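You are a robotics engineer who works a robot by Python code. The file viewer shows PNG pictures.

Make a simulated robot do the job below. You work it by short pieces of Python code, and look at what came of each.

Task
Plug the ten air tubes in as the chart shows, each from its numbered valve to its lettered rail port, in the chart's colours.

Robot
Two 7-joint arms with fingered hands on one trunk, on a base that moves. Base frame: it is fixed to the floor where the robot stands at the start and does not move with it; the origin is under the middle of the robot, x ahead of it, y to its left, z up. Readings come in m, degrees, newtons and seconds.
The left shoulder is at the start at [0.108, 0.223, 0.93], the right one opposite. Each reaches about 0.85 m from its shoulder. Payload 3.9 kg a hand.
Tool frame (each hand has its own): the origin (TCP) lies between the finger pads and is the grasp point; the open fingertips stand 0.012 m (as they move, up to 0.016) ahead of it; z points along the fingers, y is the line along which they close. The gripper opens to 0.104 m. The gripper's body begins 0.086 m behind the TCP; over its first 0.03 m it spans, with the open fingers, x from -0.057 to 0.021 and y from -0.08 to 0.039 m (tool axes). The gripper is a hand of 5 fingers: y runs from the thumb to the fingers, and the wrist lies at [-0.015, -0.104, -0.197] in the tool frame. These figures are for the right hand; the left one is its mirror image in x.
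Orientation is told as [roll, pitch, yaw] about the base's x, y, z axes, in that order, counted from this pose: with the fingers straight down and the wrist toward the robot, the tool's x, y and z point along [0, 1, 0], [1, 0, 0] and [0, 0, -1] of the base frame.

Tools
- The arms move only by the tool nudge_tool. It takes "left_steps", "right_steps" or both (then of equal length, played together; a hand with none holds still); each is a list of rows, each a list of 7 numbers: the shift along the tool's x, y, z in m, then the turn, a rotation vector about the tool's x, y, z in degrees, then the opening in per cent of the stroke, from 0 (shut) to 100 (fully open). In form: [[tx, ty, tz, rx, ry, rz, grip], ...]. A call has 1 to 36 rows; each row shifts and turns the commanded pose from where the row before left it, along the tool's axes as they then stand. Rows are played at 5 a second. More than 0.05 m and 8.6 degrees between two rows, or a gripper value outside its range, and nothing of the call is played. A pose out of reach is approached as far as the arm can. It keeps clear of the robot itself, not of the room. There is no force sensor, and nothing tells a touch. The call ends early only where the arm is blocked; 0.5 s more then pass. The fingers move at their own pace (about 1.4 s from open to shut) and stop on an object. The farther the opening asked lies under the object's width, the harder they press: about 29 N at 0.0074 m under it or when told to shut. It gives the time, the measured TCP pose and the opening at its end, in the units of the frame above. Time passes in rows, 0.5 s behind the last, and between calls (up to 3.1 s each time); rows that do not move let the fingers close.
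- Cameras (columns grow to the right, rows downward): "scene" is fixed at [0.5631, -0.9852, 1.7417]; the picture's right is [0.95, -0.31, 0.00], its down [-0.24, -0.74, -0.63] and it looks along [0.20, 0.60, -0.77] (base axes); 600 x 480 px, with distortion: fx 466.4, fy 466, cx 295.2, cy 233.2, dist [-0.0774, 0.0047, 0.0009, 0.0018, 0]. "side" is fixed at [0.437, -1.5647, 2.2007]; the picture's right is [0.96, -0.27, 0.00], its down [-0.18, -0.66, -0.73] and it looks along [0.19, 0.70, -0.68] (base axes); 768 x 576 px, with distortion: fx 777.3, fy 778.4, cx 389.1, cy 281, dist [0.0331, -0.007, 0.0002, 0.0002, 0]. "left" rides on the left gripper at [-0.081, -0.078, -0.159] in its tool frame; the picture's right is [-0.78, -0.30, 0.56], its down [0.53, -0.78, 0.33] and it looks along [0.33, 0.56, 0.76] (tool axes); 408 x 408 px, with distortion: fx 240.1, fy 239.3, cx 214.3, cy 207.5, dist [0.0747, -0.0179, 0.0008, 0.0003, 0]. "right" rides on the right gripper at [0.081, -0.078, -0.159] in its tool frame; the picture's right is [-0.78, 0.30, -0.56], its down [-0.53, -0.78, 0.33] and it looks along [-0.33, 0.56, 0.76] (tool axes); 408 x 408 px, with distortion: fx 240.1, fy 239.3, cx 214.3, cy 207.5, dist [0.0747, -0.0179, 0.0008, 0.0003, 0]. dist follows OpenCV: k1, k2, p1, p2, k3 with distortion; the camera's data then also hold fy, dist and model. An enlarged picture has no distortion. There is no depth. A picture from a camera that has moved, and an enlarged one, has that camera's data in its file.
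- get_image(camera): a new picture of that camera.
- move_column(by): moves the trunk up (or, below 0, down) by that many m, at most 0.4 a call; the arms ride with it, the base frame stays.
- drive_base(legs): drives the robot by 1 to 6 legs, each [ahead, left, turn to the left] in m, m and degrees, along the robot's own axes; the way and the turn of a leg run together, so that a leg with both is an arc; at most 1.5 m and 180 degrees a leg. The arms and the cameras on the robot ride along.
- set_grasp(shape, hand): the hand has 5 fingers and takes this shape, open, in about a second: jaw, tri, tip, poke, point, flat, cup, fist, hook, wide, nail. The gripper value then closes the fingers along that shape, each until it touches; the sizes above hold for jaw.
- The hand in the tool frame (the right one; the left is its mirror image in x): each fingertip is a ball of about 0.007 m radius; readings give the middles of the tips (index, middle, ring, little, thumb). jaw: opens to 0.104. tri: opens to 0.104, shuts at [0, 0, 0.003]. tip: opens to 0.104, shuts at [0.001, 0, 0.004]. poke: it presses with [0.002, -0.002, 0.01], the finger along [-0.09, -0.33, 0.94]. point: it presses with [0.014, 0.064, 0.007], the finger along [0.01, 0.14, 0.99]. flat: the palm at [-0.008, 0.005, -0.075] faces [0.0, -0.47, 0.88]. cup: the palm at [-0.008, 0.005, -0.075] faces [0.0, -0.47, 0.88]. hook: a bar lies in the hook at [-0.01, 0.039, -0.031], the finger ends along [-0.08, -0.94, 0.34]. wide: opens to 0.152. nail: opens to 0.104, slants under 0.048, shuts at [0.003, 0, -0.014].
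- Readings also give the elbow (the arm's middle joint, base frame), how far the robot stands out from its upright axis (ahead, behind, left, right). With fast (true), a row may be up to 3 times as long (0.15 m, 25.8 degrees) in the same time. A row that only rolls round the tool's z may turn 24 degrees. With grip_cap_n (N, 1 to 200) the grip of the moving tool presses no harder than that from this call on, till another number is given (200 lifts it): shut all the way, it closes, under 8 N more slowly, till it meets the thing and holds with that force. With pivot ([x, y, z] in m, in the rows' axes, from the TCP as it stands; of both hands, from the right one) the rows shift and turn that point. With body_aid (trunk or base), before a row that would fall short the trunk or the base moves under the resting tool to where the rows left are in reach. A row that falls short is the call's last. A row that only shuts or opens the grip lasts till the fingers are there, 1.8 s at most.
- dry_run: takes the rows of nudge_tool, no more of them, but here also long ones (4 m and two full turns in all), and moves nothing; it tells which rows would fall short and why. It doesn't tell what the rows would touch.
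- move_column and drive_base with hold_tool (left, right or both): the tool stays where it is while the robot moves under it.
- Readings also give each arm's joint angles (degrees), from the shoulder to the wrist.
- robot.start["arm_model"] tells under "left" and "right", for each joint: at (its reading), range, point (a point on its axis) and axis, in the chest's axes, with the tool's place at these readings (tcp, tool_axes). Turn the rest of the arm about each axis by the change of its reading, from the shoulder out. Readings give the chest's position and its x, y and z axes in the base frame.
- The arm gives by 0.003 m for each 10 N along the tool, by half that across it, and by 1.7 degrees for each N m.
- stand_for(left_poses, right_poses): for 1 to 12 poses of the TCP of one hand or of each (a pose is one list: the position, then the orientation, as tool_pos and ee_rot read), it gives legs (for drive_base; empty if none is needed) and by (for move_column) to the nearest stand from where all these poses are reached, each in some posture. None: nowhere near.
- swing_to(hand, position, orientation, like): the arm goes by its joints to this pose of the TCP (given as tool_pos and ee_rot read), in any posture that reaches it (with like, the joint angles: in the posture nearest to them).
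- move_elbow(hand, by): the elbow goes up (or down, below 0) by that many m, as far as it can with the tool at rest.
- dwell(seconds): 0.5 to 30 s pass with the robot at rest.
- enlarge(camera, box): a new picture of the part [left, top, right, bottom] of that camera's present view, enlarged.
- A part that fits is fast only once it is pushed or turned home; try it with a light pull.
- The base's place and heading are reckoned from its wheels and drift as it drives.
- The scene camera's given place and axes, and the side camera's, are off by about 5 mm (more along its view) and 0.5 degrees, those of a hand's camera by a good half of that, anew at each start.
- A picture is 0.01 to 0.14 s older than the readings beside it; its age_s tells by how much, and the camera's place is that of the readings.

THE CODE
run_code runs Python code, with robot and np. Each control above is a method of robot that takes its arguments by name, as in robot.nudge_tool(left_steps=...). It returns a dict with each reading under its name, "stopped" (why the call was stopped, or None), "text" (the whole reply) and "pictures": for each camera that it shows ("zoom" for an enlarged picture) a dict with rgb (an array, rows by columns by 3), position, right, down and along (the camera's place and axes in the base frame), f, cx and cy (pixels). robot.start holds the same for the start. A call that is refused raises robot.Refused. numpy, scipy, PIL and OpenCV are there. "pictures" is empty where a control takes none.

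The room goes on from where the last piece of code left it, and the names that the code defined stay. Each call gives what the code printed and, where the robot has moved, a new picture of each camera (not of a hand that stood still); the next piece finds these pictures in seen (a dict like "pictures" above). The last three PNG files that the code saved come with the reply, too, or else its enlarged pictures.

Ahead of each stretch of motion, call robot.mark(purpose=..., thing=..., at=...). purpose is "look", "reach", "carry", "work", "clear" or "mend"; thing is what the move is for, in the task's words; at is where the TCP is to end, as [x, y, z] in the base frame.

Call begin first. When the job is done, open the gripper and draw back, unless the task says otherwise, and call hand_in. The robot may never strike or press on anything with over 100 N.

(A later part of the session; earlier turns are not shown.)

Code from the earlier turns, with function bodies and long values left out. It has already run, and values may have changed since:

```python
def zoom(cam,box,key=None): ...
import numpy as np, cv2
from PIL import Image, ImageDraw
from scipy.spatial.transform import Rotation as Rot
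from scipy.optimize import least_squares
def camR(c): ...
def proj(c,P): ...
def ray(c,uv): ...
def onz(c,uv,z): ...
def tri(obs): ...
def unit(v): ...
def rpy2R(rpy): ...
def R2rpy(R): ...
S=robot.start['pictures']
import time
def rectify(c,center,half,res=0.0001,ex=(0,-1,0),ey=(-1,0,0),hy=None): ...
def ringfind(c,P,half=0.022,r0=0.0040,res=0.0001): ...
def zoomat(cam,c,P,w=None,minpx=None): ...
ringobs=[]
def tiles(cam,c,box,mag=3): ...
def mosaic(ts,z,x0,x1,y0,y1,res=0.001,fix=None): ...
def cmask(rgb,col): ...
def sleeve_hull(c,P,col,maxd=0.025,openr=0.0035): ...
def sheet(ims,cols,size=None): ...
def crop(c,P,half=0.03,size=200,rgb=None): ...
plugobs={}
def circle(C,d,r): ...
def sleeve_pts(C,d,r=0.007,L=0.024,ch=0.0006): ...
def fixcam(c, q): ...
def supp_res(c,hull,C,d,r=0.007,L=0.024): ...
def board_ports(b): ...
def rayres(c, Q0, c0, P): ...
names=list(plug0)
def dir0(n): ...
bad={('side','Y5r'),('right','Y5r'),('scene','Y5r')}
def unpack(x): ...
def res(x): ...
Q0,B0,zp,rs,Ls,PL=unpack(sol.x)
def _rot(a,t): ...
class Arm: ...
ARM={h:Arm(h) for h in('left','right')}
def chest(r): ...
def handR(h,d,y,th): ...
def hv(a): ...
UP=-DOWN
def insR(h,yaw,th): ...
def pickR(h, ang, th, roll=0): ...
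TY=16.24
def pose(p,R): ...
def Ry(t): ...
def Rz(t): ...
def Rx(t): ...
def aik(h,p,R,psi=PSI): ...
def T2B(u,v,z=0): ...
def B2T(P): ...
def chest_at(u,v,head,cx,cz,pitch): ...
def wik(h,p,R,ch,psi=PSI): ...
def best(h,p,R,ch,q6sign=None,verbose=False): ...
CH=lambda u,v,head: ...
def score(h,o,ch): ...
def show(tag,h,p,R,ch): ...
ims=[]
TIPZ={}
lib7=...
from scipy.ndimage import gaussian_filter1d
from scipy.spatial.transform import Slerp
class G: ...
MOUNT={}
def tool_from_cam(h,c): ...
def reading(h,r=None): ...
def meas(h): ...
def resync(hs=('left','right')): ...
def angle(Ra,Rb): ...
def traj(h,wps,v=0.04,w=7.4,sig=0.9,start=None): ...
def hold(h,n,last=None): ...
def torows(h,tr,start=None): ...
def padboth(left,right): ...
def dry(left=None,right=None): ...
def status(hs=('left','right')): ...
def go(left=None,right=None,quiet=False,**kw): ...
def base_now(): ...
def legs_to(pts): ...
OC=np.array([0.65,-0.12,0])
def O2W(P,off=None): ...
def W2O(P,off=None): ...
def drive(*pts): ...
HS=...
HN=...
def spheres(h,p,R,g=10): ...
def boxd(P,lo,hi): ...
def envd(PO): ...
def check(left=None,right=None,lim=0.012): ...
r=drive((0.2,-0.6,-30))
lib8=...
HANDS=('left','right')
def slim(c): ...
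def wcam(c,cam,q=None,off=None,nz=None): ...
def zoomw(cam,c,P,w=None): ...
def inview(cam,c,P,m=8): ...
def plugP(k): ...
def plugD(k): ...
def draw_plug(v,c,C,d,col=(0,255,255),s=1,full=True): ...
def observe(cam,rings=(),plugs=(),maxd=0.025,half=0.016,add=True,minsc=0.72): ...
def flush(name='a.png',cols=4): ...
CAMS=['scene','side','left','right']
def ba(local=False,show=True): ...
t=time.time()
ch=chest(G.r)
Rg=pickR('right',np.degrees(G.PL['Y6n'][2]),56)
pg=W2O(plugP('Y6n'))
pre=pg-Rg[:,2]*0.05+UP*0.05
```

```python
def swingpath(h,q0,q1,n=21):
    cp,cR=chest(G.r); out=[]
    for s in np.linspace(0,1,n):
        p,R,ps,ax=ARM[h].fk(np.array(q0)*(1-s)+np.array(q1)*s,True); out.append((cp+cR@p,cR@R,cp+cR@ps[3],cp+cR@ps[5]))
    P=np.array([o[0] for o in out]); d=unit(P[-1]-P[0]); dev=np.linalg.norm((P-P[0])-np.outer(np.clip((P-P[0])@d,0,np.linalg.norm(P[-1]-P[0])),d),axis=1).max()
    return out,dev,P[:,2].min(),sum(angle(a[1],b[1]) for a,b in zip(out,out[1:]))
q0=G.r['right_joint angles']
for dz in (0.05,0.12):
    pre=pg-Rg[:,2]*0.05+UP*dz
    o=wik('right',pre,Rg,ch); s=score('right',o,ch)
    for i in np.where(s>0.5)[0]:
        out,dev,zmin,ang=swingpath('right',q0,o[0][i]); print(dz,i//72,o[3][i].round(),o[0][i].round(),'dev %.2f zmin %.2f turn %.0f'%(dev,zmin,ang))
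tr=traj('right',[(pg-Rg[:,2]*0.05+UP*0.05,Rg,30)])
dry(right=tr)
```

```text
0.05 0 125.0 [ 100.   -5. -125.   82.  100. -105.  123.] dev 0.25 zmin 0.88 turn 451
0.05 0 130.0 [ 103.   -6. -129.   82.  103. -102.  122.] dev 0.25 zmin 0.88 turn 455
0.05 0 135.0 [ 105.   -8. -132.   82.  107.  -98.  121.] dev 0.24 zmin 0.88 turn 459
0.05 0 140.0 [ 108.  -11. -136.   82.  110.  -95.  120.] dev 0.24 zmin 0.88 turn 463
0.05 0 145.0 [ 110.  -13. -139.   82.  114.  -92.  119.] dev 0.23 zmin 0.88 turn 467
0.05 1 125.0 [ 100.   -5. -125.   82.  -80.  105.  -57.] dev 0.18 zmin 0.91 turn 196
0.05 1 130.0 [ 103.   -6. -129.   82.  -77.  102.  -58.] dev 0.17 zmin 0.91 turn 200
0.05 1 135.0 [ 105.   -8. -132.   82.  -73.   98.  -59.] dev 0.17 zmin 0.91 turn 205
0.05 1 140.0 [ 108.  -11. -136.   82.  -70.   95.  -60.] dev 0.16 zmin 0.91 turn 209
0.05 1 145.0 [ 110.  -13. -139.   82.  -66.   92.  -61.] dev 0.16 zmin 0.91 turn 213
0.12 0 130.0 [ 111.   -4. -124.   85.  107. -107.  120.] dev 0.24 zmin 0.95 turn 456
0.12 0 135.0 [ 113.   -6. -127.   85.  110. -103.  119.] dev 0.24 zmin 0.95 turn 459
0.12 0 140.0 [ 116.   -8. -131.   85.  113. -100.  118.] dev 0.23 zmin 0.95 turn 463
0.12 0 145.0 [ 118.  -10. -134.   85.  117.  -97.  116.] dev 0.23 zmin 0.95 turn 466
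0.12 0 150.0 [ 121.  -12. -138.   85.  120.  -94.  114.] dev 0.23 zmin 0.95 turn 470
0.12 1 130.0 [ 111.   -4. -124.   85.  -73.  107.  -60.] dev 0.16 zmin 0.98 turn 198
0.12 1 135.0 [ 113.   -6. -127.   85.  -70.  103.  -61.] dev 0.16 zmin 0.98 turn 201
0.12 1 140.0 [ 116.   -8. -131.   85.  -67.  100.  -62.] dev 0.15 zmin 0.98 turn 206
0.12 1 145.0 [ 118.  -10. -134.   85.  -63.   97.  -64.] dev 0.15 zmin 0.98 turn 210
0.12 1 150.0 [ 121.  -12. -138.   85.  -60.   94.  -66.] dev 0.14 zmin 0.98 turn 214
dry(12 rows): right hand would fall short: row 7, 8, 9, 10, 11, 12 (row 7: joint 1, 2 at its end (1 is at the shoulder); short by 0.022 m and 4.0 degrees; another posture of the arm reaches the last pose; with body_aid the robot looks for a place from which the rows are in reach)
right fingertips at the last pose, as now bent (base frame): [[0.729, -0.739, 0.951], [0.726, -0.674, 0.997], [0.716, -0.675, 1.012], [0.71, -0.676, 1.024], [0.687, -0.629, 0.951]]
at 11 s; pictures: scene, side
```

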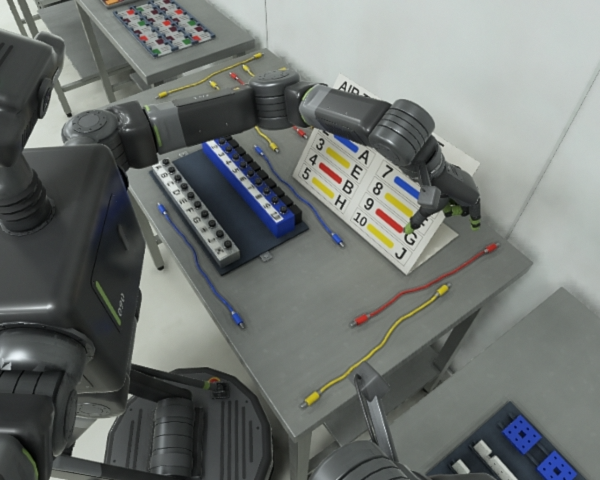

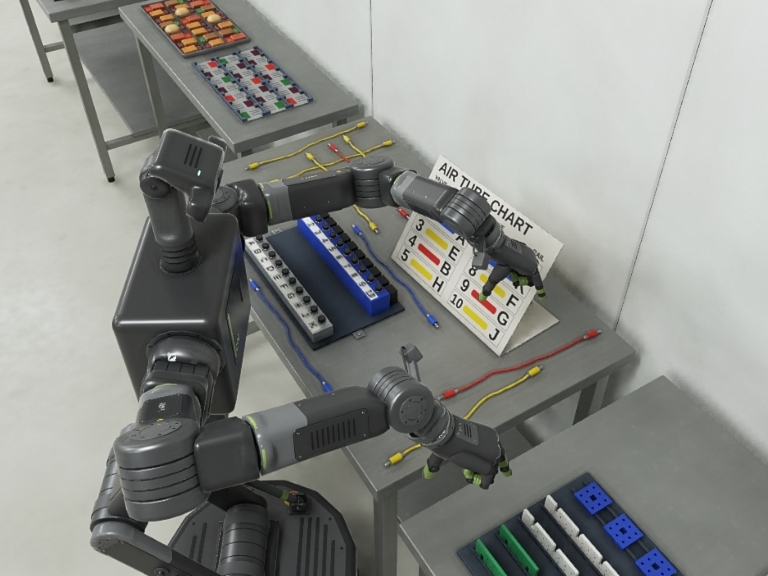

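```python
def table(tag,h,p,R,ch,b=0):
    o=wik(h,p,R,ch); s=score(h,o,ch); print(tag)
    for i in range(b*72,b*72+72):
        if o[3][i].round()%20==0 and -10<o[3][i]<165: print('  ',o[3][i].round(),'%.1f'%s[i],o[0][i].round(),B2T(o[1][i]).round(2))
table('rail','right',T2B(0.508,-0.434,0.92),insR('right',TY-90,56),CH(0.12,-0.18,-30))
table('rail hover','right',T2B(0.50,-0.434,1.05),insR('right',TY-90,56),CH(0.12,-0.18,-30))
table('up here','right',T2B(0.55,-0.86,0.95),insR('right',TY-85,56),CH(0.2,-0.6,-30))
table('Y4r','right',T2B(0.807,-0.204,0.86),pickR('right',TY-91,56),CH(0.24,0.0,-10))
table('Y4r up','right',T2B(0.70,-0.15,1.0),insR('right',TY-45,56),CH(0.24,0.0,-10))
table('B2r','right',T2B(0.436,-0.63,0.86),pickR('right',TY-90,56),CH(0.05,-0.35,-15))
```

```text
rail
   0.0 -0.2 [  3.  -2. -38. 111. -47. -71. 116.] [ 0.05 -0.37  0.91]
   20.0 1.9 [ 14.   9. -51. 111. -40. -82. 129.] [ 0.08 -0.45  0.92]
   40.0 1.5 [ 28.  17. -67. 111. -30. -92. 143.] [ 0.11 -0.52  0.96]
   60.0 0.9 [ 44.  21. -84. 111. -18. -99. 159.] [ 0.16 -0.57  1.01]
   80.0 -0.2 [  61.   20. -103.  111.   -4. -103.  176.] [ 0.2  -0.6   1.08]
   100.0 0.3 [  76.   15. -120.  111.   10. -102. -167.] [ 0.25 -0.59  1.15]
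   120.0 0.9 [  89.    5. -134.  111.   23.  -97. -150.] [ 0.29 -0.55  1.22]
   140.0 0.1 [ 100.   -7. -146.  111.   34.  -89. -135.] [ 0.32 -0.49  1.27]
   160.0 -0.6 [ 107.  -21. -156.  111.   43.  -78. -122.] [ 0.34 -0.42  1.31]
rail hover
   0.0 -1.4 [ 12. -10. -38. 125. -44. -89.  97.] [ 0.12 -0.36  0.93]
   20.0 0.9 [  24.    3.  -48.  125.  -35. -101.  112.] [ 0.14 -0.45  0.94]
   40.0 0.3 [  38.   13.  -60.  125.  -22. -110.  128.] [ 0.17 -0.53  0.99]
   60.0 0.0 [  54.   20.  -75.  125.   -7. -115.  147.] [ 0.19 -0.59  1.06]
   80.0 0.1 [  72.   22.  -92.  125.    9. -114.  168.] [ 0.22 -0.61  1.14]
   100.0 -0.1 [  90.   18. -109.  125.   24. -109. -174.] [ 0.25 -0.61  1.23]
   120.0 1.0 [ 106.   11. -123.  125.   36. -100. -157.] [ 0.27 -0.58  1.31]
   140.0 0.8 [ 119.    0. -135.  125.   45.  -87. -143.] [ 0.28 -0.51  1.38]
   160.0 0.2 [ 130.  -13. -144.  125.   51.  -74. -131.] [ 0.28 -0.43  1.43]
up here
   0.0 0.5 [ -2.   2. -35. 124. -40. -70. 106.] [ 0.1  -0.8   0.91]
   20.0 1.3 [  9.  14. -48. 124. -36. -82. 121.] [ 0.12 -0.89  0.92]
   40.0 1.3 [ 24.  24. -63. 124. -28. -91. 136.] [ 0.15 -0.96  0.96]
   60.0 1.1 [ 42.  29. -82. 124. -18. -99. 153.] [ 0.2  -1.02  1.02]
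   80.0 0.1 [  61.   29. -102.  124.   -7. -103.  171.] [ 0.25 -1.05  1.09]
   100.0 0.1 [  79.   22. -120.  124.    6. -103. -170.] [ 0.3  -1.04  1.17]
   120.0 0.8 [  93.   12. -135.  124.   17.  -99. -152.] [ 0.35 -1.01  1.24]
   140.0 0.0 [ 104.   -1. -147.  124.   27.  -92. -135.] [ 0.39 -0.94  1.3 ]
   160.0 -0.6 [ 112.  -16. -156.  124.   35.  -83. -119.] [ 0.4  -0.86  1.34]
Y4r
   0.0 0.6 [ 34. -14. -19.  67. -38. -72.   4.] [ 0.41 -0.17  0.98]
   20.0 1.3 [ 39.  -4. -35.  67. -24. -78.  14.] [ 0.43 -0.22  0.99]
   40.0 1.8 [ 46.   4. -52.  67. -10. -81.  26.] [ 0.45 -0.27  1.02]
   60.0 2.1 [ 56.   9. -70.  67.   5. -82.  37.] [ 0.47 -0.3   1.06]
   80.0 2.2 [ 66.  11. -89.  67.  20. -79.  49.] [ 0.5  -0.31  1.1 ]
   100.0 2.1 [  77.    9. -108.   67.   34.  -74.   59.] [ 0.52 -0.31  1.16]
   120.0 1.4 [  86.    4. -126.   67.   47.  -67.   68.] [ 0.53 -0.29  1.2 ]
   140.0 0.3 [  94.   -3. -143.   67.   60.  -58.   76.] [ 0.54 -0.25  1.24]
   160.0 -0.8 [  99.  -13. -159.   67.   72.  -47.   82.] [ 0.54 -0.2   1.27]
Y4r up
   0.0 0.1 [  6.  -2. -14. 126.  -1. -68.  69.] [ 0.26 -0.22  0.91]
   20.0 1.2 [ 12.  15. -25. 126.  -1. -68.  89.] [ 0.28 -0.31  0.93]
   40.0 1.2 [ 22.  29. -40. 126.  -0. -68. 109.] [ 0.3  -0.39  0.97]
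   60.0 1.2 [ 37.  40. -59. 126.   0. -68. 128.] [ 0.34 -0.45  1.04]
   80.0 1.2 [ 60.  46. -85. 126.   1. -68. 148.] [ 0.38 -0.47  1.11]
   100.0 0.3 [  83.   43. -112.  126.    1.  -68.  168.] [ 0.42 -0.47  1.2 ]
   120.0 -0.0 [ 102.   34. -134.  126.    2.  -67. -172.] [ 0.46 -0.44  1.28]
   140.0 -0.2 [ 113.   20. -150.  126.    2.  -67. -152.] [ 0.48 -0.38  1.34]
   160.0 -1.0 [ 121.    5. -162.  126.    2.  -66. -132.] [ 0.5  -0.29  1.39]
B2r
   0.0 -0.1 [  6.  -2. -21. 111. -31. -79. -10.] [ 0.06 -0.56  0.91]
   20.0 1.9 [ 13.  12. -34. 111. -23. -87.   5.] [ 0.07 -0.65  0.93]
   40.0 1.5 [ 24.  24. -50. 111. -12. -92.  21.] [ 0.1  -0.72  0.96]
   60.0 1.4 [ 40.  32. -69. 111.  -1. -94.  38.] [ 0.14 -0.77  1.02]
   80.0 1.5 [ 58.  35. -92. 111.  11. -93.  55.] [ 0.19 -0.79  1.09]
   100.0 1.8 [  77.   31. -114.  111.   21.  -88.   72.] [ 0.23 -0.79  1.16]
   120.0 0.9 [  91.   22. -133.  111.   30.  -81.   87.] [ 0.27 -0.75  1.23]
   140.0 -0.1 [ 102.   10. -148.  111.   37.  -71.  102.] [ 0.3  -0.7   1.29]
   160.0 -0.9 [ 109.   -4. -161.  111.   41.  -60.  116.] [ 0.32 -0.62  1.32]
at 11 s; pictures: none, as the robot has not moved
```

```python
pg=W2O(plugP('Y6n')); Rg=pickR('right',np.degrees(G.PL['Y6n'][2]-G.off[2]),56)
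pre=pg-Rg[:,2]*0.03+UP*0.13
o=wik('right',pre,Rg,ch); s=score('right',o,ch); i=[i for i in range(72) if round(o[3][i])==135][0]; q1=o[0][i]
out,dev,zmin,ang=swingpath('right',G.r['right_joint angles'],q1)
print(q1.round(),s[i],dev,zmin)
check(right=[(a[0],a[1],100) for a in out],lim=0.1)
robot.mark(purpose='reach',thing='near plug of the yellow tube for port J',at=[float(x) for x in pre])
try:
    G.r=robot.swing_to(hand='right',position=[float(x) for x in pre],orientation=[float(x) for x in R2rpy(Rg)],like=[float(x) for x in q1])
    G.cmd['right']=(pre,Rg); print(G.r['t'],G.r['stopped']); status()
except robot.Refused as e: print(e)
```

```text
[ 113.   -5. -128.   88.  110. -102.  121.] 0.8547503044967717 0.2291638215541516 0.954078505994461
check(21 rows): right table itip 68.8mm@17; right table idip 80.4mm@17; both hands ttip/cam 40.5mm@20
17.6 None
left T [ 0.751  -0.8221  1.1369] err mm [ 0.6 -0.5 -0.8] deg 0.19 open 0.1039 q [ 88  23 -69  84  54 -89  54] elb [ 0.64 -0.47  1.24]
right T [ 0.4797 -0.8596  1.0138] err mm [ 1.2 -1.5  0.4] deg 0.41 open 0.104 q [ 102    2 -114   89   98 -116  125] elb [ 0.38 -0.95  1.3 ]
at 18 s; pictures: scene, right, side
```

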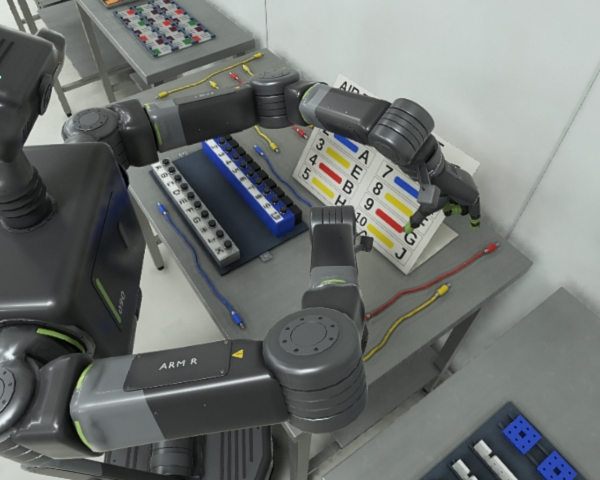

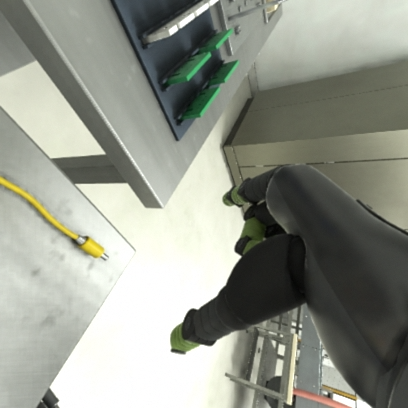

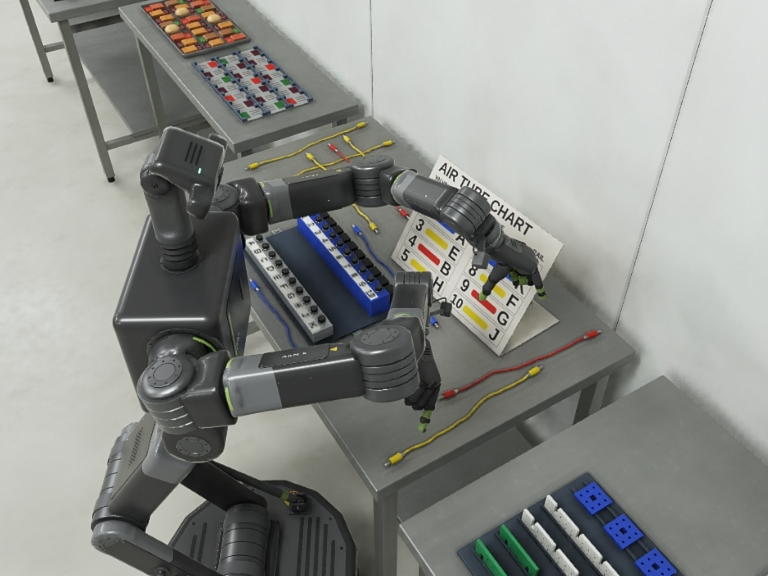

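```python
observe('right',plugs=['Y6n']); ba()
PINCH=np.array([0,0,0.0035])
def grasp_pose(h,k,th,back=0.002,dz=0.0012,roll=0):
    d=plugD(k); P=W2O(plugP(k)-d*back+UP*dz); R=pickR(h,np.degrees(G.PL[k][2]-G.off[2]),th,roll)
    return P-R@PINCH,R
pg,Rg=grasp_pose('right','Y6n',56)
tr=traj('right',[(pg+UP*0.025,Rg,30)],v=0.03)
check(right=tr); dry(right=tr)
robot.mark(purpose='reach',thing='near plug of the yellow tube for port J',at=[float(x) for x in pg])
go(right=tr); print(G.r['right_fingertips'])
observe('right',plugs=['Y6n']); observe('side',plugs=['Y6n']); flush()
```

```text
right Y6n(0.5,-0.7) area 0.97
scene [-6.4  2.5 -6. ] [-0.21  0.37  0.24] sd [1.6 1.4 1.8]
side [0.9 0.8 0.6] [-0.21 -0.08  0.01] sd [2.5 1.8 3.1]
left [ 1.4 -0.7 -3.5] [ 0.21  0.06 -0.45] sd [1.2 1.3 1.1]
right [-2.4 -2.5  2.6] [-0.14  0.09 -0.26] sd [1.2 1.2 1. ]
board [ 0.6697  0.0528  0.2842  0.038   0.1548 -0.      0.9246  0.9024] sd [1.3 1.4 1.7 0.1 0.3 0.1 1.4 1.4] zp,r,L [0.8587 0.0066 0.0251] sd [1.51 0.06 0.16]
off [ 5.1 -6.3] -0.19 rms 0.51
 nz left [ 0.1  0.  -0.2] [ 0.02  0.01 -0.06]
 nz right [-0.2 -0.2  0.3] [-0.02  0.01 -0.04]
 nz left [-0.  -0.1 -0.1] [ 0.01  0.   -0.02]
 nz right [ 0.   0.  -0.1] [-0.01  0.   -0.  ]
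check(8 rows): both hands ttip/cam 43.3mm@0
dry(8 rows): every row is in reach
right fingertips at the last pose, as now bent (base frame): [[0.707, -0.75, 0.886], [0.703, -0.685, 0.932], [0.694, -0.685, 0.948], [0.688, -0.686, 0.959], [0.664, -0.64, 0.886]]
right T [ 0.465  -0.8595  0.8882] err mm [-0.5 -0.1  0.4] deg 0.40 open 0.0319 q [  91   -2 -124   85   92 -104  129] elb [ 0.39 -0.94  1.23]
[[0.0017, 0.017, 0.0017], [-0.0098, -0.0047, -0.0479], [-0.0251, -0.0065, -0.056], [-0.0364, -0.0088, -0.0624], [0.0014, -0.0183, 0.0008]]
right Y6n(0.5,4.3) area 0.98
side Y6n(-1.5,-0.5) area 0.93
at 20 s; pictures: scene, right, side, a.png
```

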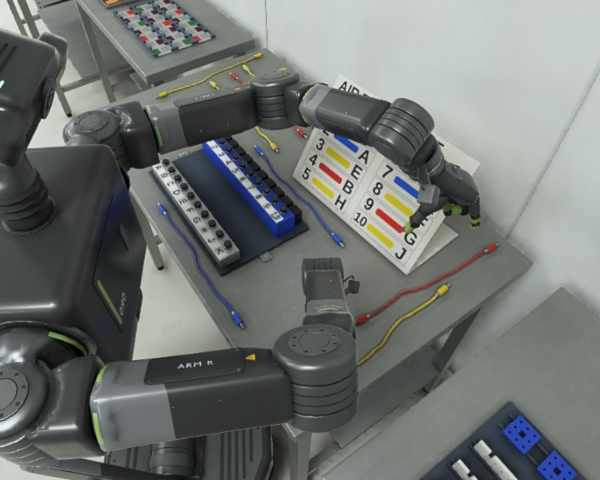

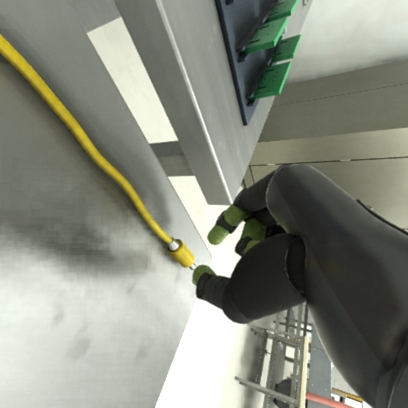

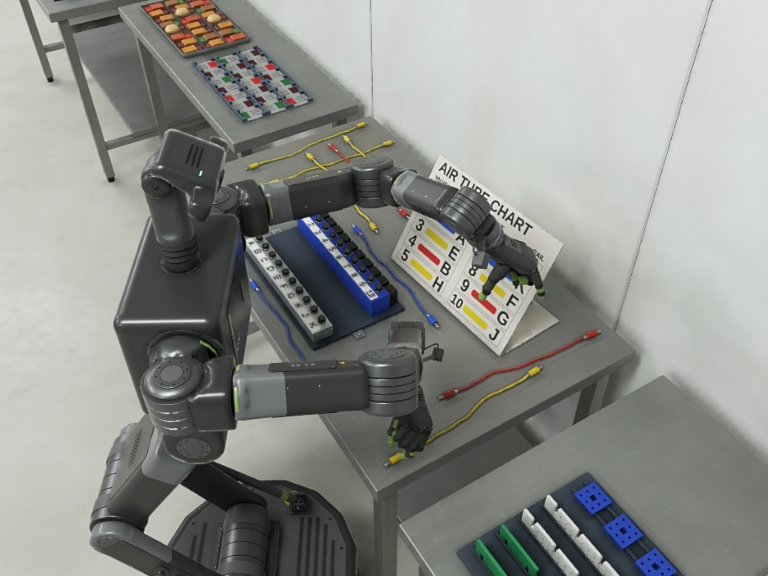

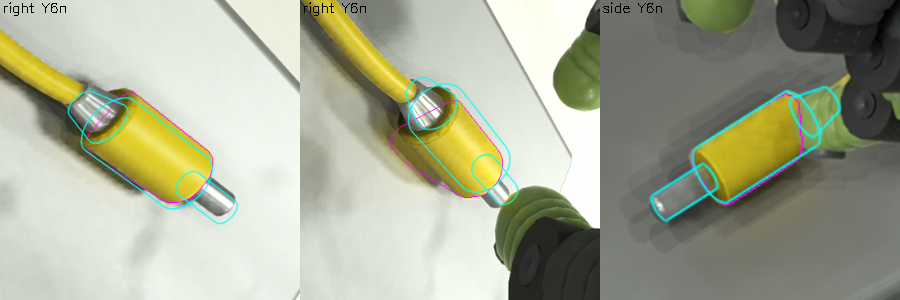

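```python
G.views=G.views[:-2]
c=robot.get_image(camera='right')['pictures']['right']
z=zoomw('right',c,plugP('Y6n')+UP*0.012,110); zw=wcam(z,'right')
v=cv2.resize(z['rgb'],None,fx=2.5,fy=2.5,interpolation=cv2.INTER_CUBIC); draw_plug(v,zw,plugP('Y6n'),plugD('Y6n'),s=2.5)
p,R=meas('right')
for k in (0,4):
    P=p+R@np.array(G.r['right_fingertips'][k])
    for cc,col in ((z,(255,0,0)),(fixcam(z,G.Q['right']),(0,0,255))):
        cv2.polylines(v,[(proj(cc,circle(P,unit(P-cc['position']),0.007))*2.5).astype(np.int32)],True,col,1)
Image.fromarray(v).save('a.png')
uv=proj(zw,plugP('Y6n'))[0].astype(int)
for i in range(-20,70,4): print(i,z['rgb'][uv[1]+int(i*0.7),uv[0]-int(i*0.7)],end=' | ')
```

```text
-20 [236 218  90] | -16 [236 213  52] | -12 [247 224  67] | -8 [255 242 103] | -4 [255 255 124] | 0 [254 247 103] | 4 [255 240  80] | 8 [244 219  57] | 12 [244 221  64] | 16 [238 216  66] | 20 [227 206  58] | 24 [218 195  52] | 28 [187 166  44] | 32 [165 146  40] | 36 [156 139  47] | 40 [121 113  59] | 44 [120 113  69] | 48 [115 107  63] | 52 [113 107  68] | 56 [175 171 132] | 60 [215 215 184] | 64 [233 233 206] | 68 [246 247 224] |
at 20 s; pictures: a.png
```

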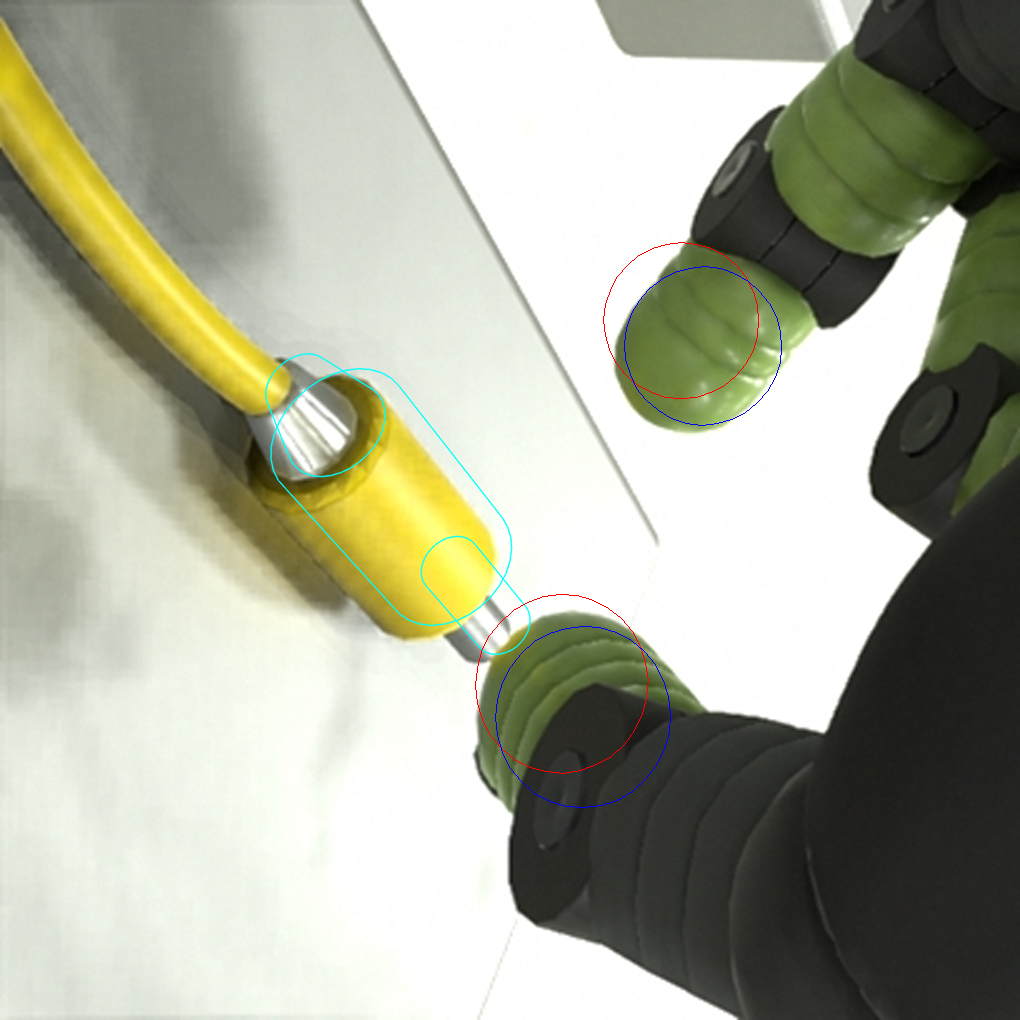

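```python
lib9='''
from scipy.ndimage import map_coordinates
def cmask(rgb,col):
    f=cv2.GaussianBlur(rgb.astype(np.float32),(0,0),0.8); r,g,b=f[...,0],f[...,1],f[...,2]
    if col=='Y': s=(np.minimum(r,g)-b)/(np.maximum(r,g)+20); m=((s>0.44)|((s>0.3)&(r>225)))&(r>g*0.97)
    elif col=='R': s=(r-np.maximum(g,b))/(r+20); m=(s>0.43)|((s>0.3)&(r>200))
    else: s=(b-r)/(b+20); m=((s>0.45)|((s>0.3)&(b>215)))&(b>g*1.12)&(b>55)
    return m.astype(np.uint8)
def chroma(rgb,col):
    f=cv2.GaussianBlur(rgb.astype(np.float32),(0,0),0.7); r,g,b=f[...,0],f[...,1],f[...,2]
    return (1.6*r-0.6*g-b) if col=='Y' else (r-(g+b)/2) if col=='R' else (b-(r+g)/2)
def edgepts(c,m,col,step=2):
    cs,_=cv2.findContours(m,cv2.RETR_EXTERNAL,cv2.CHAIN_APPROX_NONE); F=chroma(c['rgb'],col); out=[];occ=[]
    for k in cs:
        if len(k)<25: continue
        k=k[:,0,:].astype(float); ks=gaussian_filter1d(k,2.5,axis=0,mode='wrap'); t=np.roll(ks,-2,0)-np.roll(ks,2,0); n=np.c_[-t[:,1],t[:,0]]; n/=np.linalg.norm(n,axis=1)[:,None]+1e-9
        if ((ks-ks.mean(0))*n).sum()<0: n=-n
        ks,n=ks[::step],n[::step]; s=np.arange(-2.5,4.01,0.25); P=ks[:,None]+s[None,:,None]*n[:,None]
        pr=map_coordinates(F,[P[...,1],P[...,0]],order=1,mode='nearest'); g=np.maximum(pr[:,:-2]-pr[:,2:],0)**3
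        off=(g*s[1:-1]).sum(1)/(g.sum(1)+1e-9); E=ks+n*off[:,None]; O=E+n*4
        o=np.stack([map_coordinates(c['rgb'][...,i].astype(float),[O[:,1],O[:,0]],order=1,mode='nearest') for i in range(3)],1)
        out.append(E); occ.append((o[:,1]>o[:,0]*1.04)&(o[:,1]>o[:,2]*1.3))
    return (np.vstack(out),np.concatenate(occ)) if out else (np.zeros((0,2)),np.zeros(0,bool))
def sleeve_hull(c,P,col,maxd=0.025,openr=0.0036):
    m=cmask(c['rgb'],col); D=(np.asarray(P)-c['position'])@camR(c)[2]; ppm=c['f']/D
    k=max(3,int(2*openr*ppm)|1); el=lambda k:cv2.getStructuringElement(cv2.MORPH_ELLIPSE,(k|1,k|1))
    m=cv2.morphologyEx(m,cv2.MORPH_CLOSE,np.ones((3,3),np.uint8)); mo=cv2.morphologyEx(m,cv2.MORPH_OPEN,el(k))
    n,lab,st,ce=cv2.connectedComponentsWithStats(mo); uv=proj(c,P)[0]
    if n<2: return None
    d=np.linalg.norm(ce[1:]-uv,axis=1); i=d.argmin()+1
    if d.min()>maxd*ppm: return None
    grown=(lab==i).astype(np.uint8)
    for _ in range(int(0.005*ppm)): grown=cv2.dilate(grown,np.ones((3,3),np.uint8))&m
    E,_=edgepts(c,grown,col,1); h=cv2.convexHull(E.astype(np.float32)); M=cv2.moments(h)
    return np.array([M['m10']/M['m00'],M['m01']/M['m00']]),h[:,0,:].astype(float),M['m00']/ppm**2*1e6
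A2=np.linspace(0,2*np.pi,96,endpoint=False); N2=np.c_[np.cos(A2),np.sin(A2)]
def sdist(c,P3,E):
    uv=proj(c,P3); hh=cv2.convexHull(uv.astype(np.float32),returnPoints=False)[:,0]; H=uv[hh]; t=np.roll(H,-1,0)-H; L=np.linalg.norm(t,axis=1); k=L>1e-6
    n=np.c_[t[k,1],-t[k,0]]/L[k,None]; H=H[k]
    if ((H-H.mean(0))*n).sum()<0: n=-n
    return (E@n.T-(H*n).sum(1)).max(1)
def cone_pts(C,d): return np.vstack([circle(C-d*G.Ls/2,d,0.0047),circle(C-d*(G.Ls/2+0.0075),d,0.003)])
def stem_pts(C,d): return np.vstack([circle(C+d*G.Ls/2,d,0.003),circle(C+d*(G.Ls/2+G.Lstem),d,0.003)])
def plug_edges(c,C,d,col,grow=0.004):
    m=cv2.morphologyEx(cmask(c['rgb'],col),cv2.MORPH_CLOSE,np.ones((3,3),np.uint8)); E,occ=edgepts(c,m,col)
    if len(E)==0: return E,occ
    mpp=((C-c['position'])@camR(c)[2])/c['f']; H,W=m.shape
    k=(sdist(c,sleeve_pts(C,d,G.rs,G.Ls),E)*mpp<grow)&(E[:,0]>2)&(E[:,1]>2)&(E[:,0]<W-3)&(E[:,1]<H-3)
    tube=np.vstack([circle(C-d*(G.Ls/2+0.0075),d,0.0035),circle(C-d*(G.Ls/2+0.03),d,0.006)])
    k&=sdist(c,tube,E)>0
    return E[k],occ[k]
def edge_res(c,E,occ,C,d,sc=0.0003):
    mpp=((C-c['position'])@camR(c)[2])/c['f']; s=sdist(c,sleeve_pts(C,d,G.rs,G.Ls),E)
    fr=cone_pts(C,d) if (C-c['position'])@d>0 else stem_pts(C,d)
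    s=np.maximum(s,-sdist(c,fr,E))*mpp/sc
    r=np.where(s>0,np.sqrt(2*np.log1p(s*s/2)),-np.sqrt(s*s/(1+s*s))*np.where(occ,0.4,1))
    return r*np.sqrt(min(1,60/len(E)))
def fit_plug(cams,C0,d0,col,table=False,sig=(0.004,8),viewsig=0.0006,tag='',half=0.034,size=420,zfree=False):
    """cams: calibrated pictures (all in one frame). Gives the sleeve's middle and the stem's direction."""
    C0=np.array(C0,float); d0=unit(d0); a=unit(np.cross(d0,UP if abs(d0[2])<0.8 else [1,0,0])); b=np.cross(d0,a)
    def mk(x): return C0+x[:3],unit(d0+a*x[3]+b*x[4])
    def sh(c,x,i): return fixcam(c,np.r_[x[5+2*i:7+2*i],0,0,0,0])
    x=np.zeros(5+2*len(cams)); pri=np.r_[[sig[0]]*3,[np.radians(sig[1])]*2,[viewsig]*(2*len(cams))]
    if table: pri[4]=np.radians(1.0); pri[2]=0.002 if zfree else 0.0003
    for sc,gr in ((0.002,0.007),(0.0008,0.003),(0.0003,0.0015)):
        ed=[plug_edges(sh(c,x,i),*mk(x),col,gr) for i,c in enumerate(cams)]
        def F(x): return np.concatenate([edge_res(sh(c,x,i),*ed[i],*mk(x),sc)*(0.5 if sc<0.001 else 1) for i,c in enumerate(cams) if len(ed[i][0])>8]+[x/pri])
        sol=least_squares(F,x,x_scale=pri,diff_step=None,max_nfev=40); x=sol.x
    C,d=mk(x); cov=np.linalg.inv(sol.jac.T@sol.jac)
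    for i,c in enumerate(cams):
        cc=sh(c,x,i); uv=proj(cc,C+d*0.003)[0]; s=size/(2*half*c['f']/((C-c['position'])@camR(c)[2]))
        v=cv2.warpAffine(c['rgb'],np.array([[s,0,size/2-s*uv[0]],[0,s,size/2-s*uv[1]]]),(size,size),flags=cv2.INTER_CUBIC)
        c2=dict(cc); c2.update(f=cc['f']*s,cx=size/2+s*(cc['cx']-uv[0]),cy=size/2+s*(cc['cy']-uv[1]),rgb=v)
        for e in ed[i][0][::2]: cv2.circle(v,tuple(np.round(size/2+s*(e-uv)).astype(int).tolist()),1,(255,0,255),-1)
        draw_plug(v,c2,C,d); cv2.putText(v,tag+' '+c.get('name',''),(3,14),0,0.5,(255,255,255)); G.ims.append(v); G.last=getattr(G,'last',[])[-5:]+[c2]
    G.fit=dict(sd=np.sqrt(np.diag(cov))[:5],shift=x[5:].reshape(-1,2),n=[len(e[0]) for e in ed])
    return C,d
def shot(cam,P,span=0.075,nz=None):
    c=robot.get_image(camera=cam)['pictures'][cam]
    if not inview(cam,c,P): return None
    D=np.linalg.norm(P-wcam(c,cam)['position']); z=zoomw(cam,c,P,max(c['rgb'].shape[1]/6,c['f']*span/D)); zw=wcam(z,cam,nz=nz); zw['name']=cam; return zw
'''
open('lib9.py','w').write(lib9); exec(lib9)
observe('right',plugs=['Y6n']); ba()
zs=[shot(c,plugP('Y6n')) for c in ('right','side')]
C,d=fit_plug(zs,plugP('Y6n'),plugD('Y6n'),'Y',table=True,zfree=True); print((C-plugP('Y6n'))*1000,d,plugD('Y6n'),G.fit); flush()
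```

```text
right Y6n(1.7,4.1) area 1.08
scene [-5.8  2.8 -6.3] [-0.2   0.36  0.23] sd [1.6 1.3 1.7]
side [ 1.7  1.3 -0.7] [-0.21 -0.09 -0.  ] sd [2.4 1.7 2.8]
left [ 1.  -0.4 -3. ] [ 0.19  0.05 -0.44] sd [1.2 1.3 1. ]
right [-2.4 -2.7  2.7] [-0.14  0.05 -0.29] sd [1.2 1.1 1. ]
board [0.67   0.0535 0.2845 0.038  0.155  0.     0.9238 0.9016] sd [1.2 1.3 1.7 0.1 0.3 0.1 1.3 1.3] zp,r,L [0.8578 0.0066 0.0251] sd [1.36 0.06 0.15]
off [ 5.4 -7.3] -0.16 rms 0.53
 nz right [-0.3 -0.2  0.3] [-0.01  0.03 -0.03]
 nz left [-0.  -0.  -0.1] [ 0.01  0.   -0.  ]
 nz right [-0.4  0.3 -0.4] [-0.05 -0.07 -0.01]
 nz right [ 0.5 -0.3  0.3] [ 0.04  0.04 -0.  ]
[-0.1294  0.3905 -0.6098] [-0.9374 -0.348   0.011 ] [-0.9349 -0.3549  0.    ] {'sd': array([0.0005, 0.0005, 0.0006, 0.011 , 0.0119]), 'shift': array([[ 0.    ,  0.0001],
       [ 0.0001, -0.0002]]), 'n': [182, 98]}
at 20 s; pictures: a.png
```

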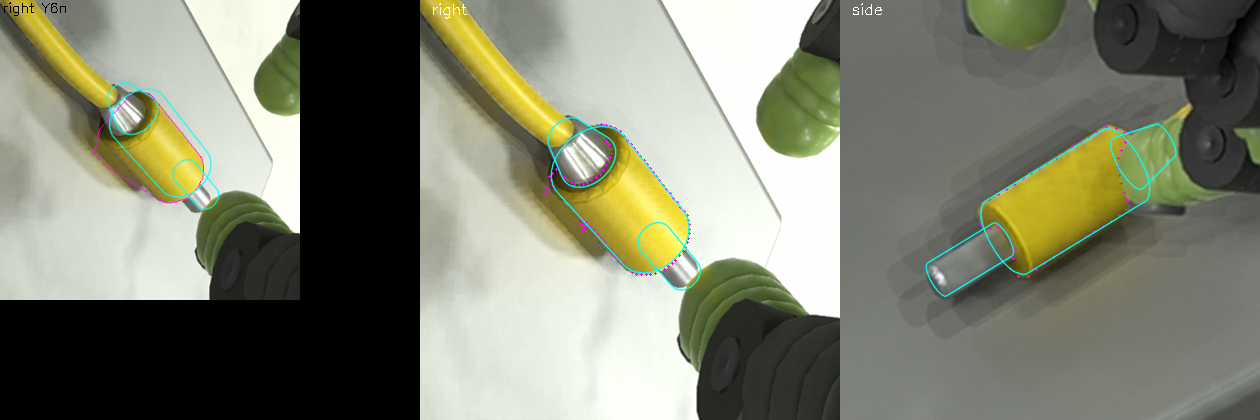

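```python
src=open('lib8.py').read()
src=src.replace("""        Q=onz(zw,o[0],G.zp); mh=cv2.convexHull(proj(zw,sleeve_pts(Q,plugD(k),G.rs,G.Ls)).astype(np.float32)); ratio=cv2.contourArea(o[1].astype(np.float32))/cv2.contourArea(mh)
        v=z['rgb'].copy(); cv2.polylines(v,[o[1].astype(np.int32)],True,(255,0,255),1); draw_plug(v,zw,P,plugD(k))
        im=crop(zw,Q,0.032,300,v); cv2.putText(im,cam+' '+k,(2,12),0,0.45,(0,0,0)); ims.append(im)
        ok=0.88<ratio<1.15
        if ok: view['obs'].append(('plug',k,slim(z),o[1]))
        txt.append('%s(%.1f,%.1f) area %.2f%s'%(k,*((Q-P)[:2]*1000),ratio,'' if ok else ' REJECTED'))""",
"""        zw['name']=cam; Q,d=fit_plug([zw],onz(zw,o[0],G.zp),plugD(k),k[0],table=True,viewsig=1e-5,tag=k,size=320)
        E,occ=plug_edges(zw,Q,d,k[0],0.001); mpp=((Q-zw['position'])@zw['along'])/zw['f']
        good=np.abs(sdist(zw,sleeve_pts(Q,d,G.rs,G.Ls),E))*mpp<0.0005; per=cv2.arcLength(cv2.convexHull(proj(zw,sleeve_pts(Q,d,G.rs,G.Ls)).astype(np.float32)),True)
        ratio=good.sum()*2.2/per; ok=ratio>0.45; E=E[good]
        if ok: view['obs'].append(('plug',k,slim(z),('E',E[::max(1,len(E)//30)])))
        txt.append('%s(%.1f,%.1f,%.1fdeg) rim %.2f%s'%(k,*((Q-P)[:2]*1000),np.degrees(np.cross(plugD(k),d)[2]),ratio,'' if ok else ' REJECTED'))""")
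src=src.replace("""                return rob(supp_res(""","""                if isinstance(o[3],tuple): return rob(sdist(cw,sleeve_pts(C,np.array([np.cos(p[2]),np.sin(p[2]),0]),rs,Ls),o[3][1])*((C-cw['position'])@cw['along'])/cw['f']/(0.0003+1.5*mpp))
                return rob(supp_res(""")
open('lib8.py','w').write(src); exec(src)
G.views=G.views[:-1]
observe('right',plugs=['Y6n']); ba(); G.ims=[]
PIN={'right':np.array([0.0014,0,0.0014]),'left':np.array([-0.0014,0,0.0014])}
def lastnz(h):
    for v in G.views[::-1]:
        if v['cam']==h: return v.get('nz')
def rel_target(h,Pw,Rw):
    """commanded pose that brings the tool to the world pose (Pw,Rw), judged from the hand camera's latest aligned view"""
    v=[v for v in G.views if v['cam']==h][-1]
    cw=wcam(v['c'],h,nz=v.get('nz')); c0=fixcam(v['c'],G.Q[h]); p0,R0_=tool_from_cam(h,v['c'])
    Rd=camR(cw).T@camR(c0); pw=cw['position']+Rd@(p0-c0['position']); Rww=Rd@R0_
    pc,Rc=G.cmd[h]; Ro=Rz(G.off[2])
    return pc+Ro.T@(Pw-pw), Ro.T@Rw@Rww.T@Ro@Rc
def grasp_w(h,k,th,back=0.002,dz=0.0012,roll=0):
    d=plugD(k); R=pickR(h,np.degrees(G.PL[k][2]),th,roll); return plugP(k)-d*back+UP*dz-R@PIN[h],R
def toO(P,R): return W2O(P),Rz(-G.off[2])@R
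pg,Rg=rel_target('right',*grasp_w('right','Y6n',56)); print(pg-toO(*grasp_w('right','Y6n',56))[0],pg-G.cmd['right'][0])
tr=traj('right',[(pg,Rg,30)],v=0.012)
check(right=tr); go(right=tr)
z=shot('right',plugP('Y6n'),0.07); z2=shot('side',plugP('Y6n'))
for zz in (z,z2):
    v=cv2.resize(zz['rgb'],None,fx=1.5,fy=1.5,interpolation=cv2.INTER_CUBIC); draw_plug(v,zz,plugP('Y6n'),plugD('Y6n'),s=1.5); G.ims.append(v[:612,:612] if zz is z else v[126:738,270:882])
flush()
```

```text
right Y6n(0.9,1.3,-1.2deg) rim 0.70
scene [-5.9  2.8 -6.4] [-0.2   0.37  0.23] sd [1.6 1.3 1.7]
side [ 1.6  1.3 -0.7] [-0.21 -0.09 -0.  ] sd [2.4 1.7 2.8]
left [ 1.1 -0.4 -3.1] [ 0.19  0.05 -0.44] sd [1.1 1.3 1. ]
right [-2.4 -2.6  2.7] [-0.14  0.05 -0.29] sd [1.2 1.1 1. ]
board [0.6699 0.0534 0.2844 0.038  0.155  0.     0.9238 0.9017] sd [1.2 1.3 1.7 0.1 0.3 0.1 1.3 1.3] zp,r,L [0.8578 0.0066 0.0251] sd [1.35 0.06 0.15]
off [ 5.4 -7.2] -0.16 rms 0.51
 nz right [-0.3 -0.2  0.3] [-0.01  0.03 -0.03]
 nz left [-0.  -0.1 -0.1] [ 0.01  0.   -0.  ]
 nz right [-0.3  0.3 -0.3] [-0.04 -0.06 -0.01]
 nz right [ 0.4 -0.3  0.2] [ 0.03  0.04 -0.  ]
[ 0.0004  0.0007 -0.0008] [-0.0018  0.0006 -0.0276]
check(5 rows): right table itip -0.6mm@4; right table idip 9.8mm@4
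right T [ 0.465  -0.8597  0.8621] err mm [ 1.3 -0.8  1.9] deg 0.29 open 0.0281 q [  86   -2 -124   82   88 -104  129] elb [ 0.39 -0.94  1.21]
at 21 s; pictures: scene, right, side, a.png
```

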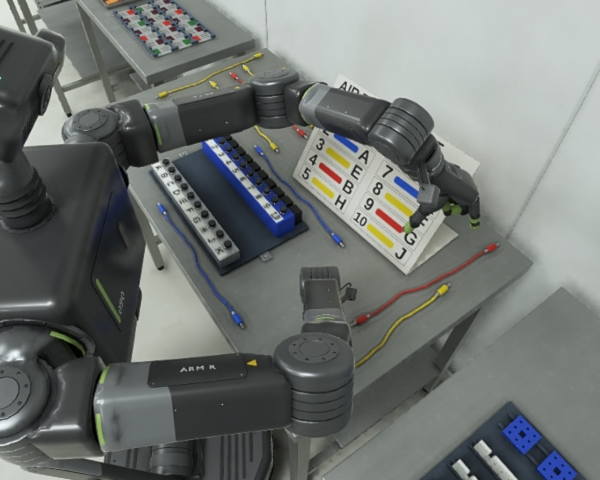

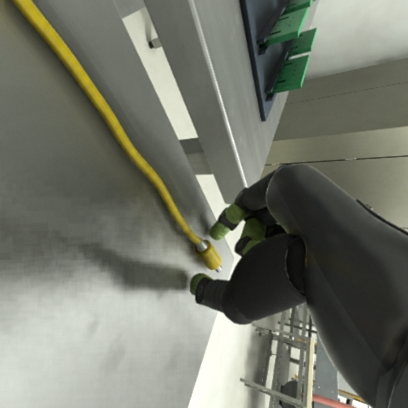

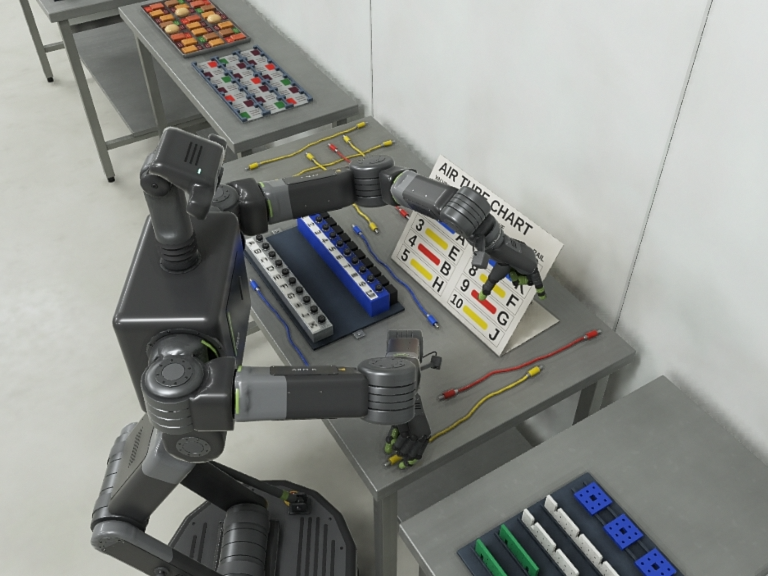

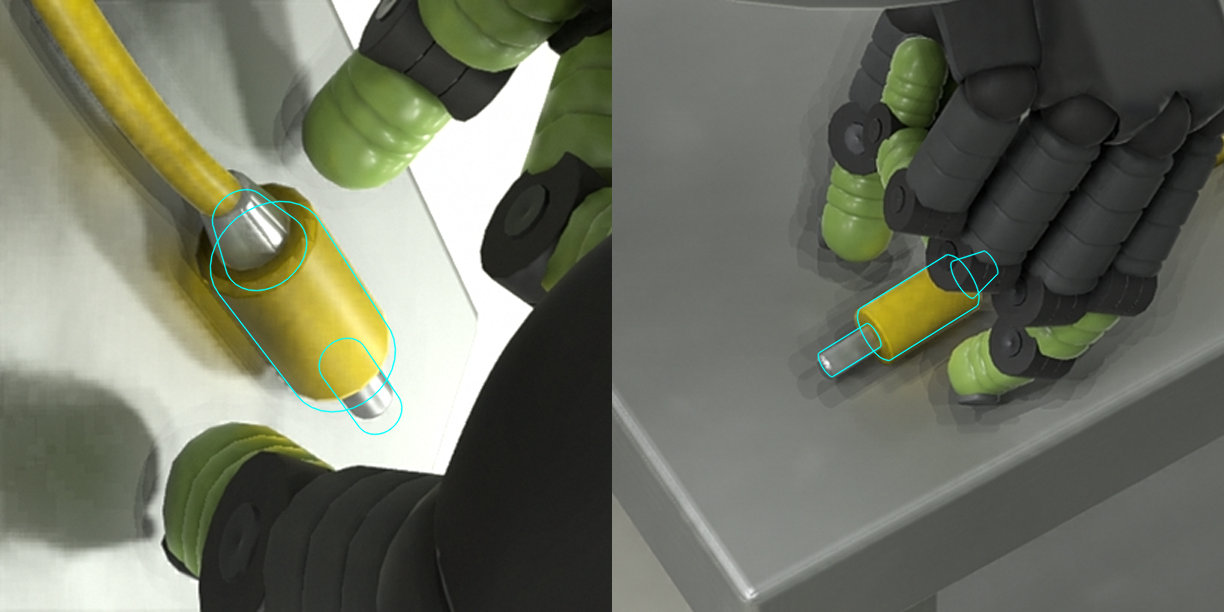

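```python
observe('right',plugs=['Y6n']); ba(local=True); G.ims=[]
print(G.r['right_fingertips'])
go(right=[(*G.cmd['right'],0)]); print(G.r['t'],G.r['right_fingertips'])
zs=[shot(c,plugP('Y6n')) for c in ('right','side')]
C,d=fit_plug(zs,plugP('Y6n'),plugD('Y6n'),'Y',size=560,half=0.036); print((C-plugP('Y6n'))*1000,d,G.fit); flush()
def intool(h,C,d,z):
    """plug pose in the tool frame, through the hand camera's calibrated picture z"""
    pm,Rm=MOUNT[h]; Rc=Rm.T@Rot.from_rotvec(G.Q[h][3:]).as_matrix(); pc=pm+Rm.T@G.Q[h][:3]
    return pc+Rc@camR(z)@(C-z['position']), Rc@camR(z)@d
Ct,dt=intool('right',C,d,zs[0]); print(Ct*1000,dt,np.degrees(np.arctan2(-dt[0],dt[2])))
```

```text
right Y6n(3.0,1.0,-1.2deg) rim 0.61
off [ 4.9 -7.3] -0.18 rms 0.52
 nz left [-0.1 -0.2  0.1] [ 0.03 -0.02 -0.01]
 nz right [-0.5  0.  -0.3] [-0.01 -0.07  0.01]
 nz right [ 0.3 -0.6  0.3] [0.06 0.03 0.  ]
 nz right [0.5 0.7 0. ] [-0.06  0.04 -0.01]
[[-0.0005, 0.0217, 0.0041], [-0.0092, -0.0037, -0.0473], [-0.0251, -0.0076, -0.0543], [-0.0367, -0.0077, -0.0618], [-0.0004, -0.0244, 0.0031]]
right T [ 0.4645 -0.8599  0.8623] err mm [ 0.9 -1.1  2.1] deg 0.41 open 0.0121 q [  86   -2 -124   82   88 -104  129] elb [ 0.39 -0.94  1.21]
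22.0 [[0.0001, 0.0167, 0.0048], [-0.0092, -0.0037, -0.0473], [-0.0251, -0.0076, -0.0543], [-0.0367, -0.0077, -0.0618], [-0.0001, -0.0153, 0.0027]]
[-0.121   0.1376 -1.1695] [-0.9411 -0.3353  0.0436] {'sd': array([0.0005, 0.0006, 0.0006, 0.0155, 0.0153]), 'shift': array([[0.0001, 0.0002],
       [0.0002, 0.    ]]), 'n': [169, 102]}
[ 1.2957 -0.8773  5.9269] [-0.8552 -0.0209  0.5179] 58.802635825965716
at 22 s; pictures: scene, right, side, a.png
```

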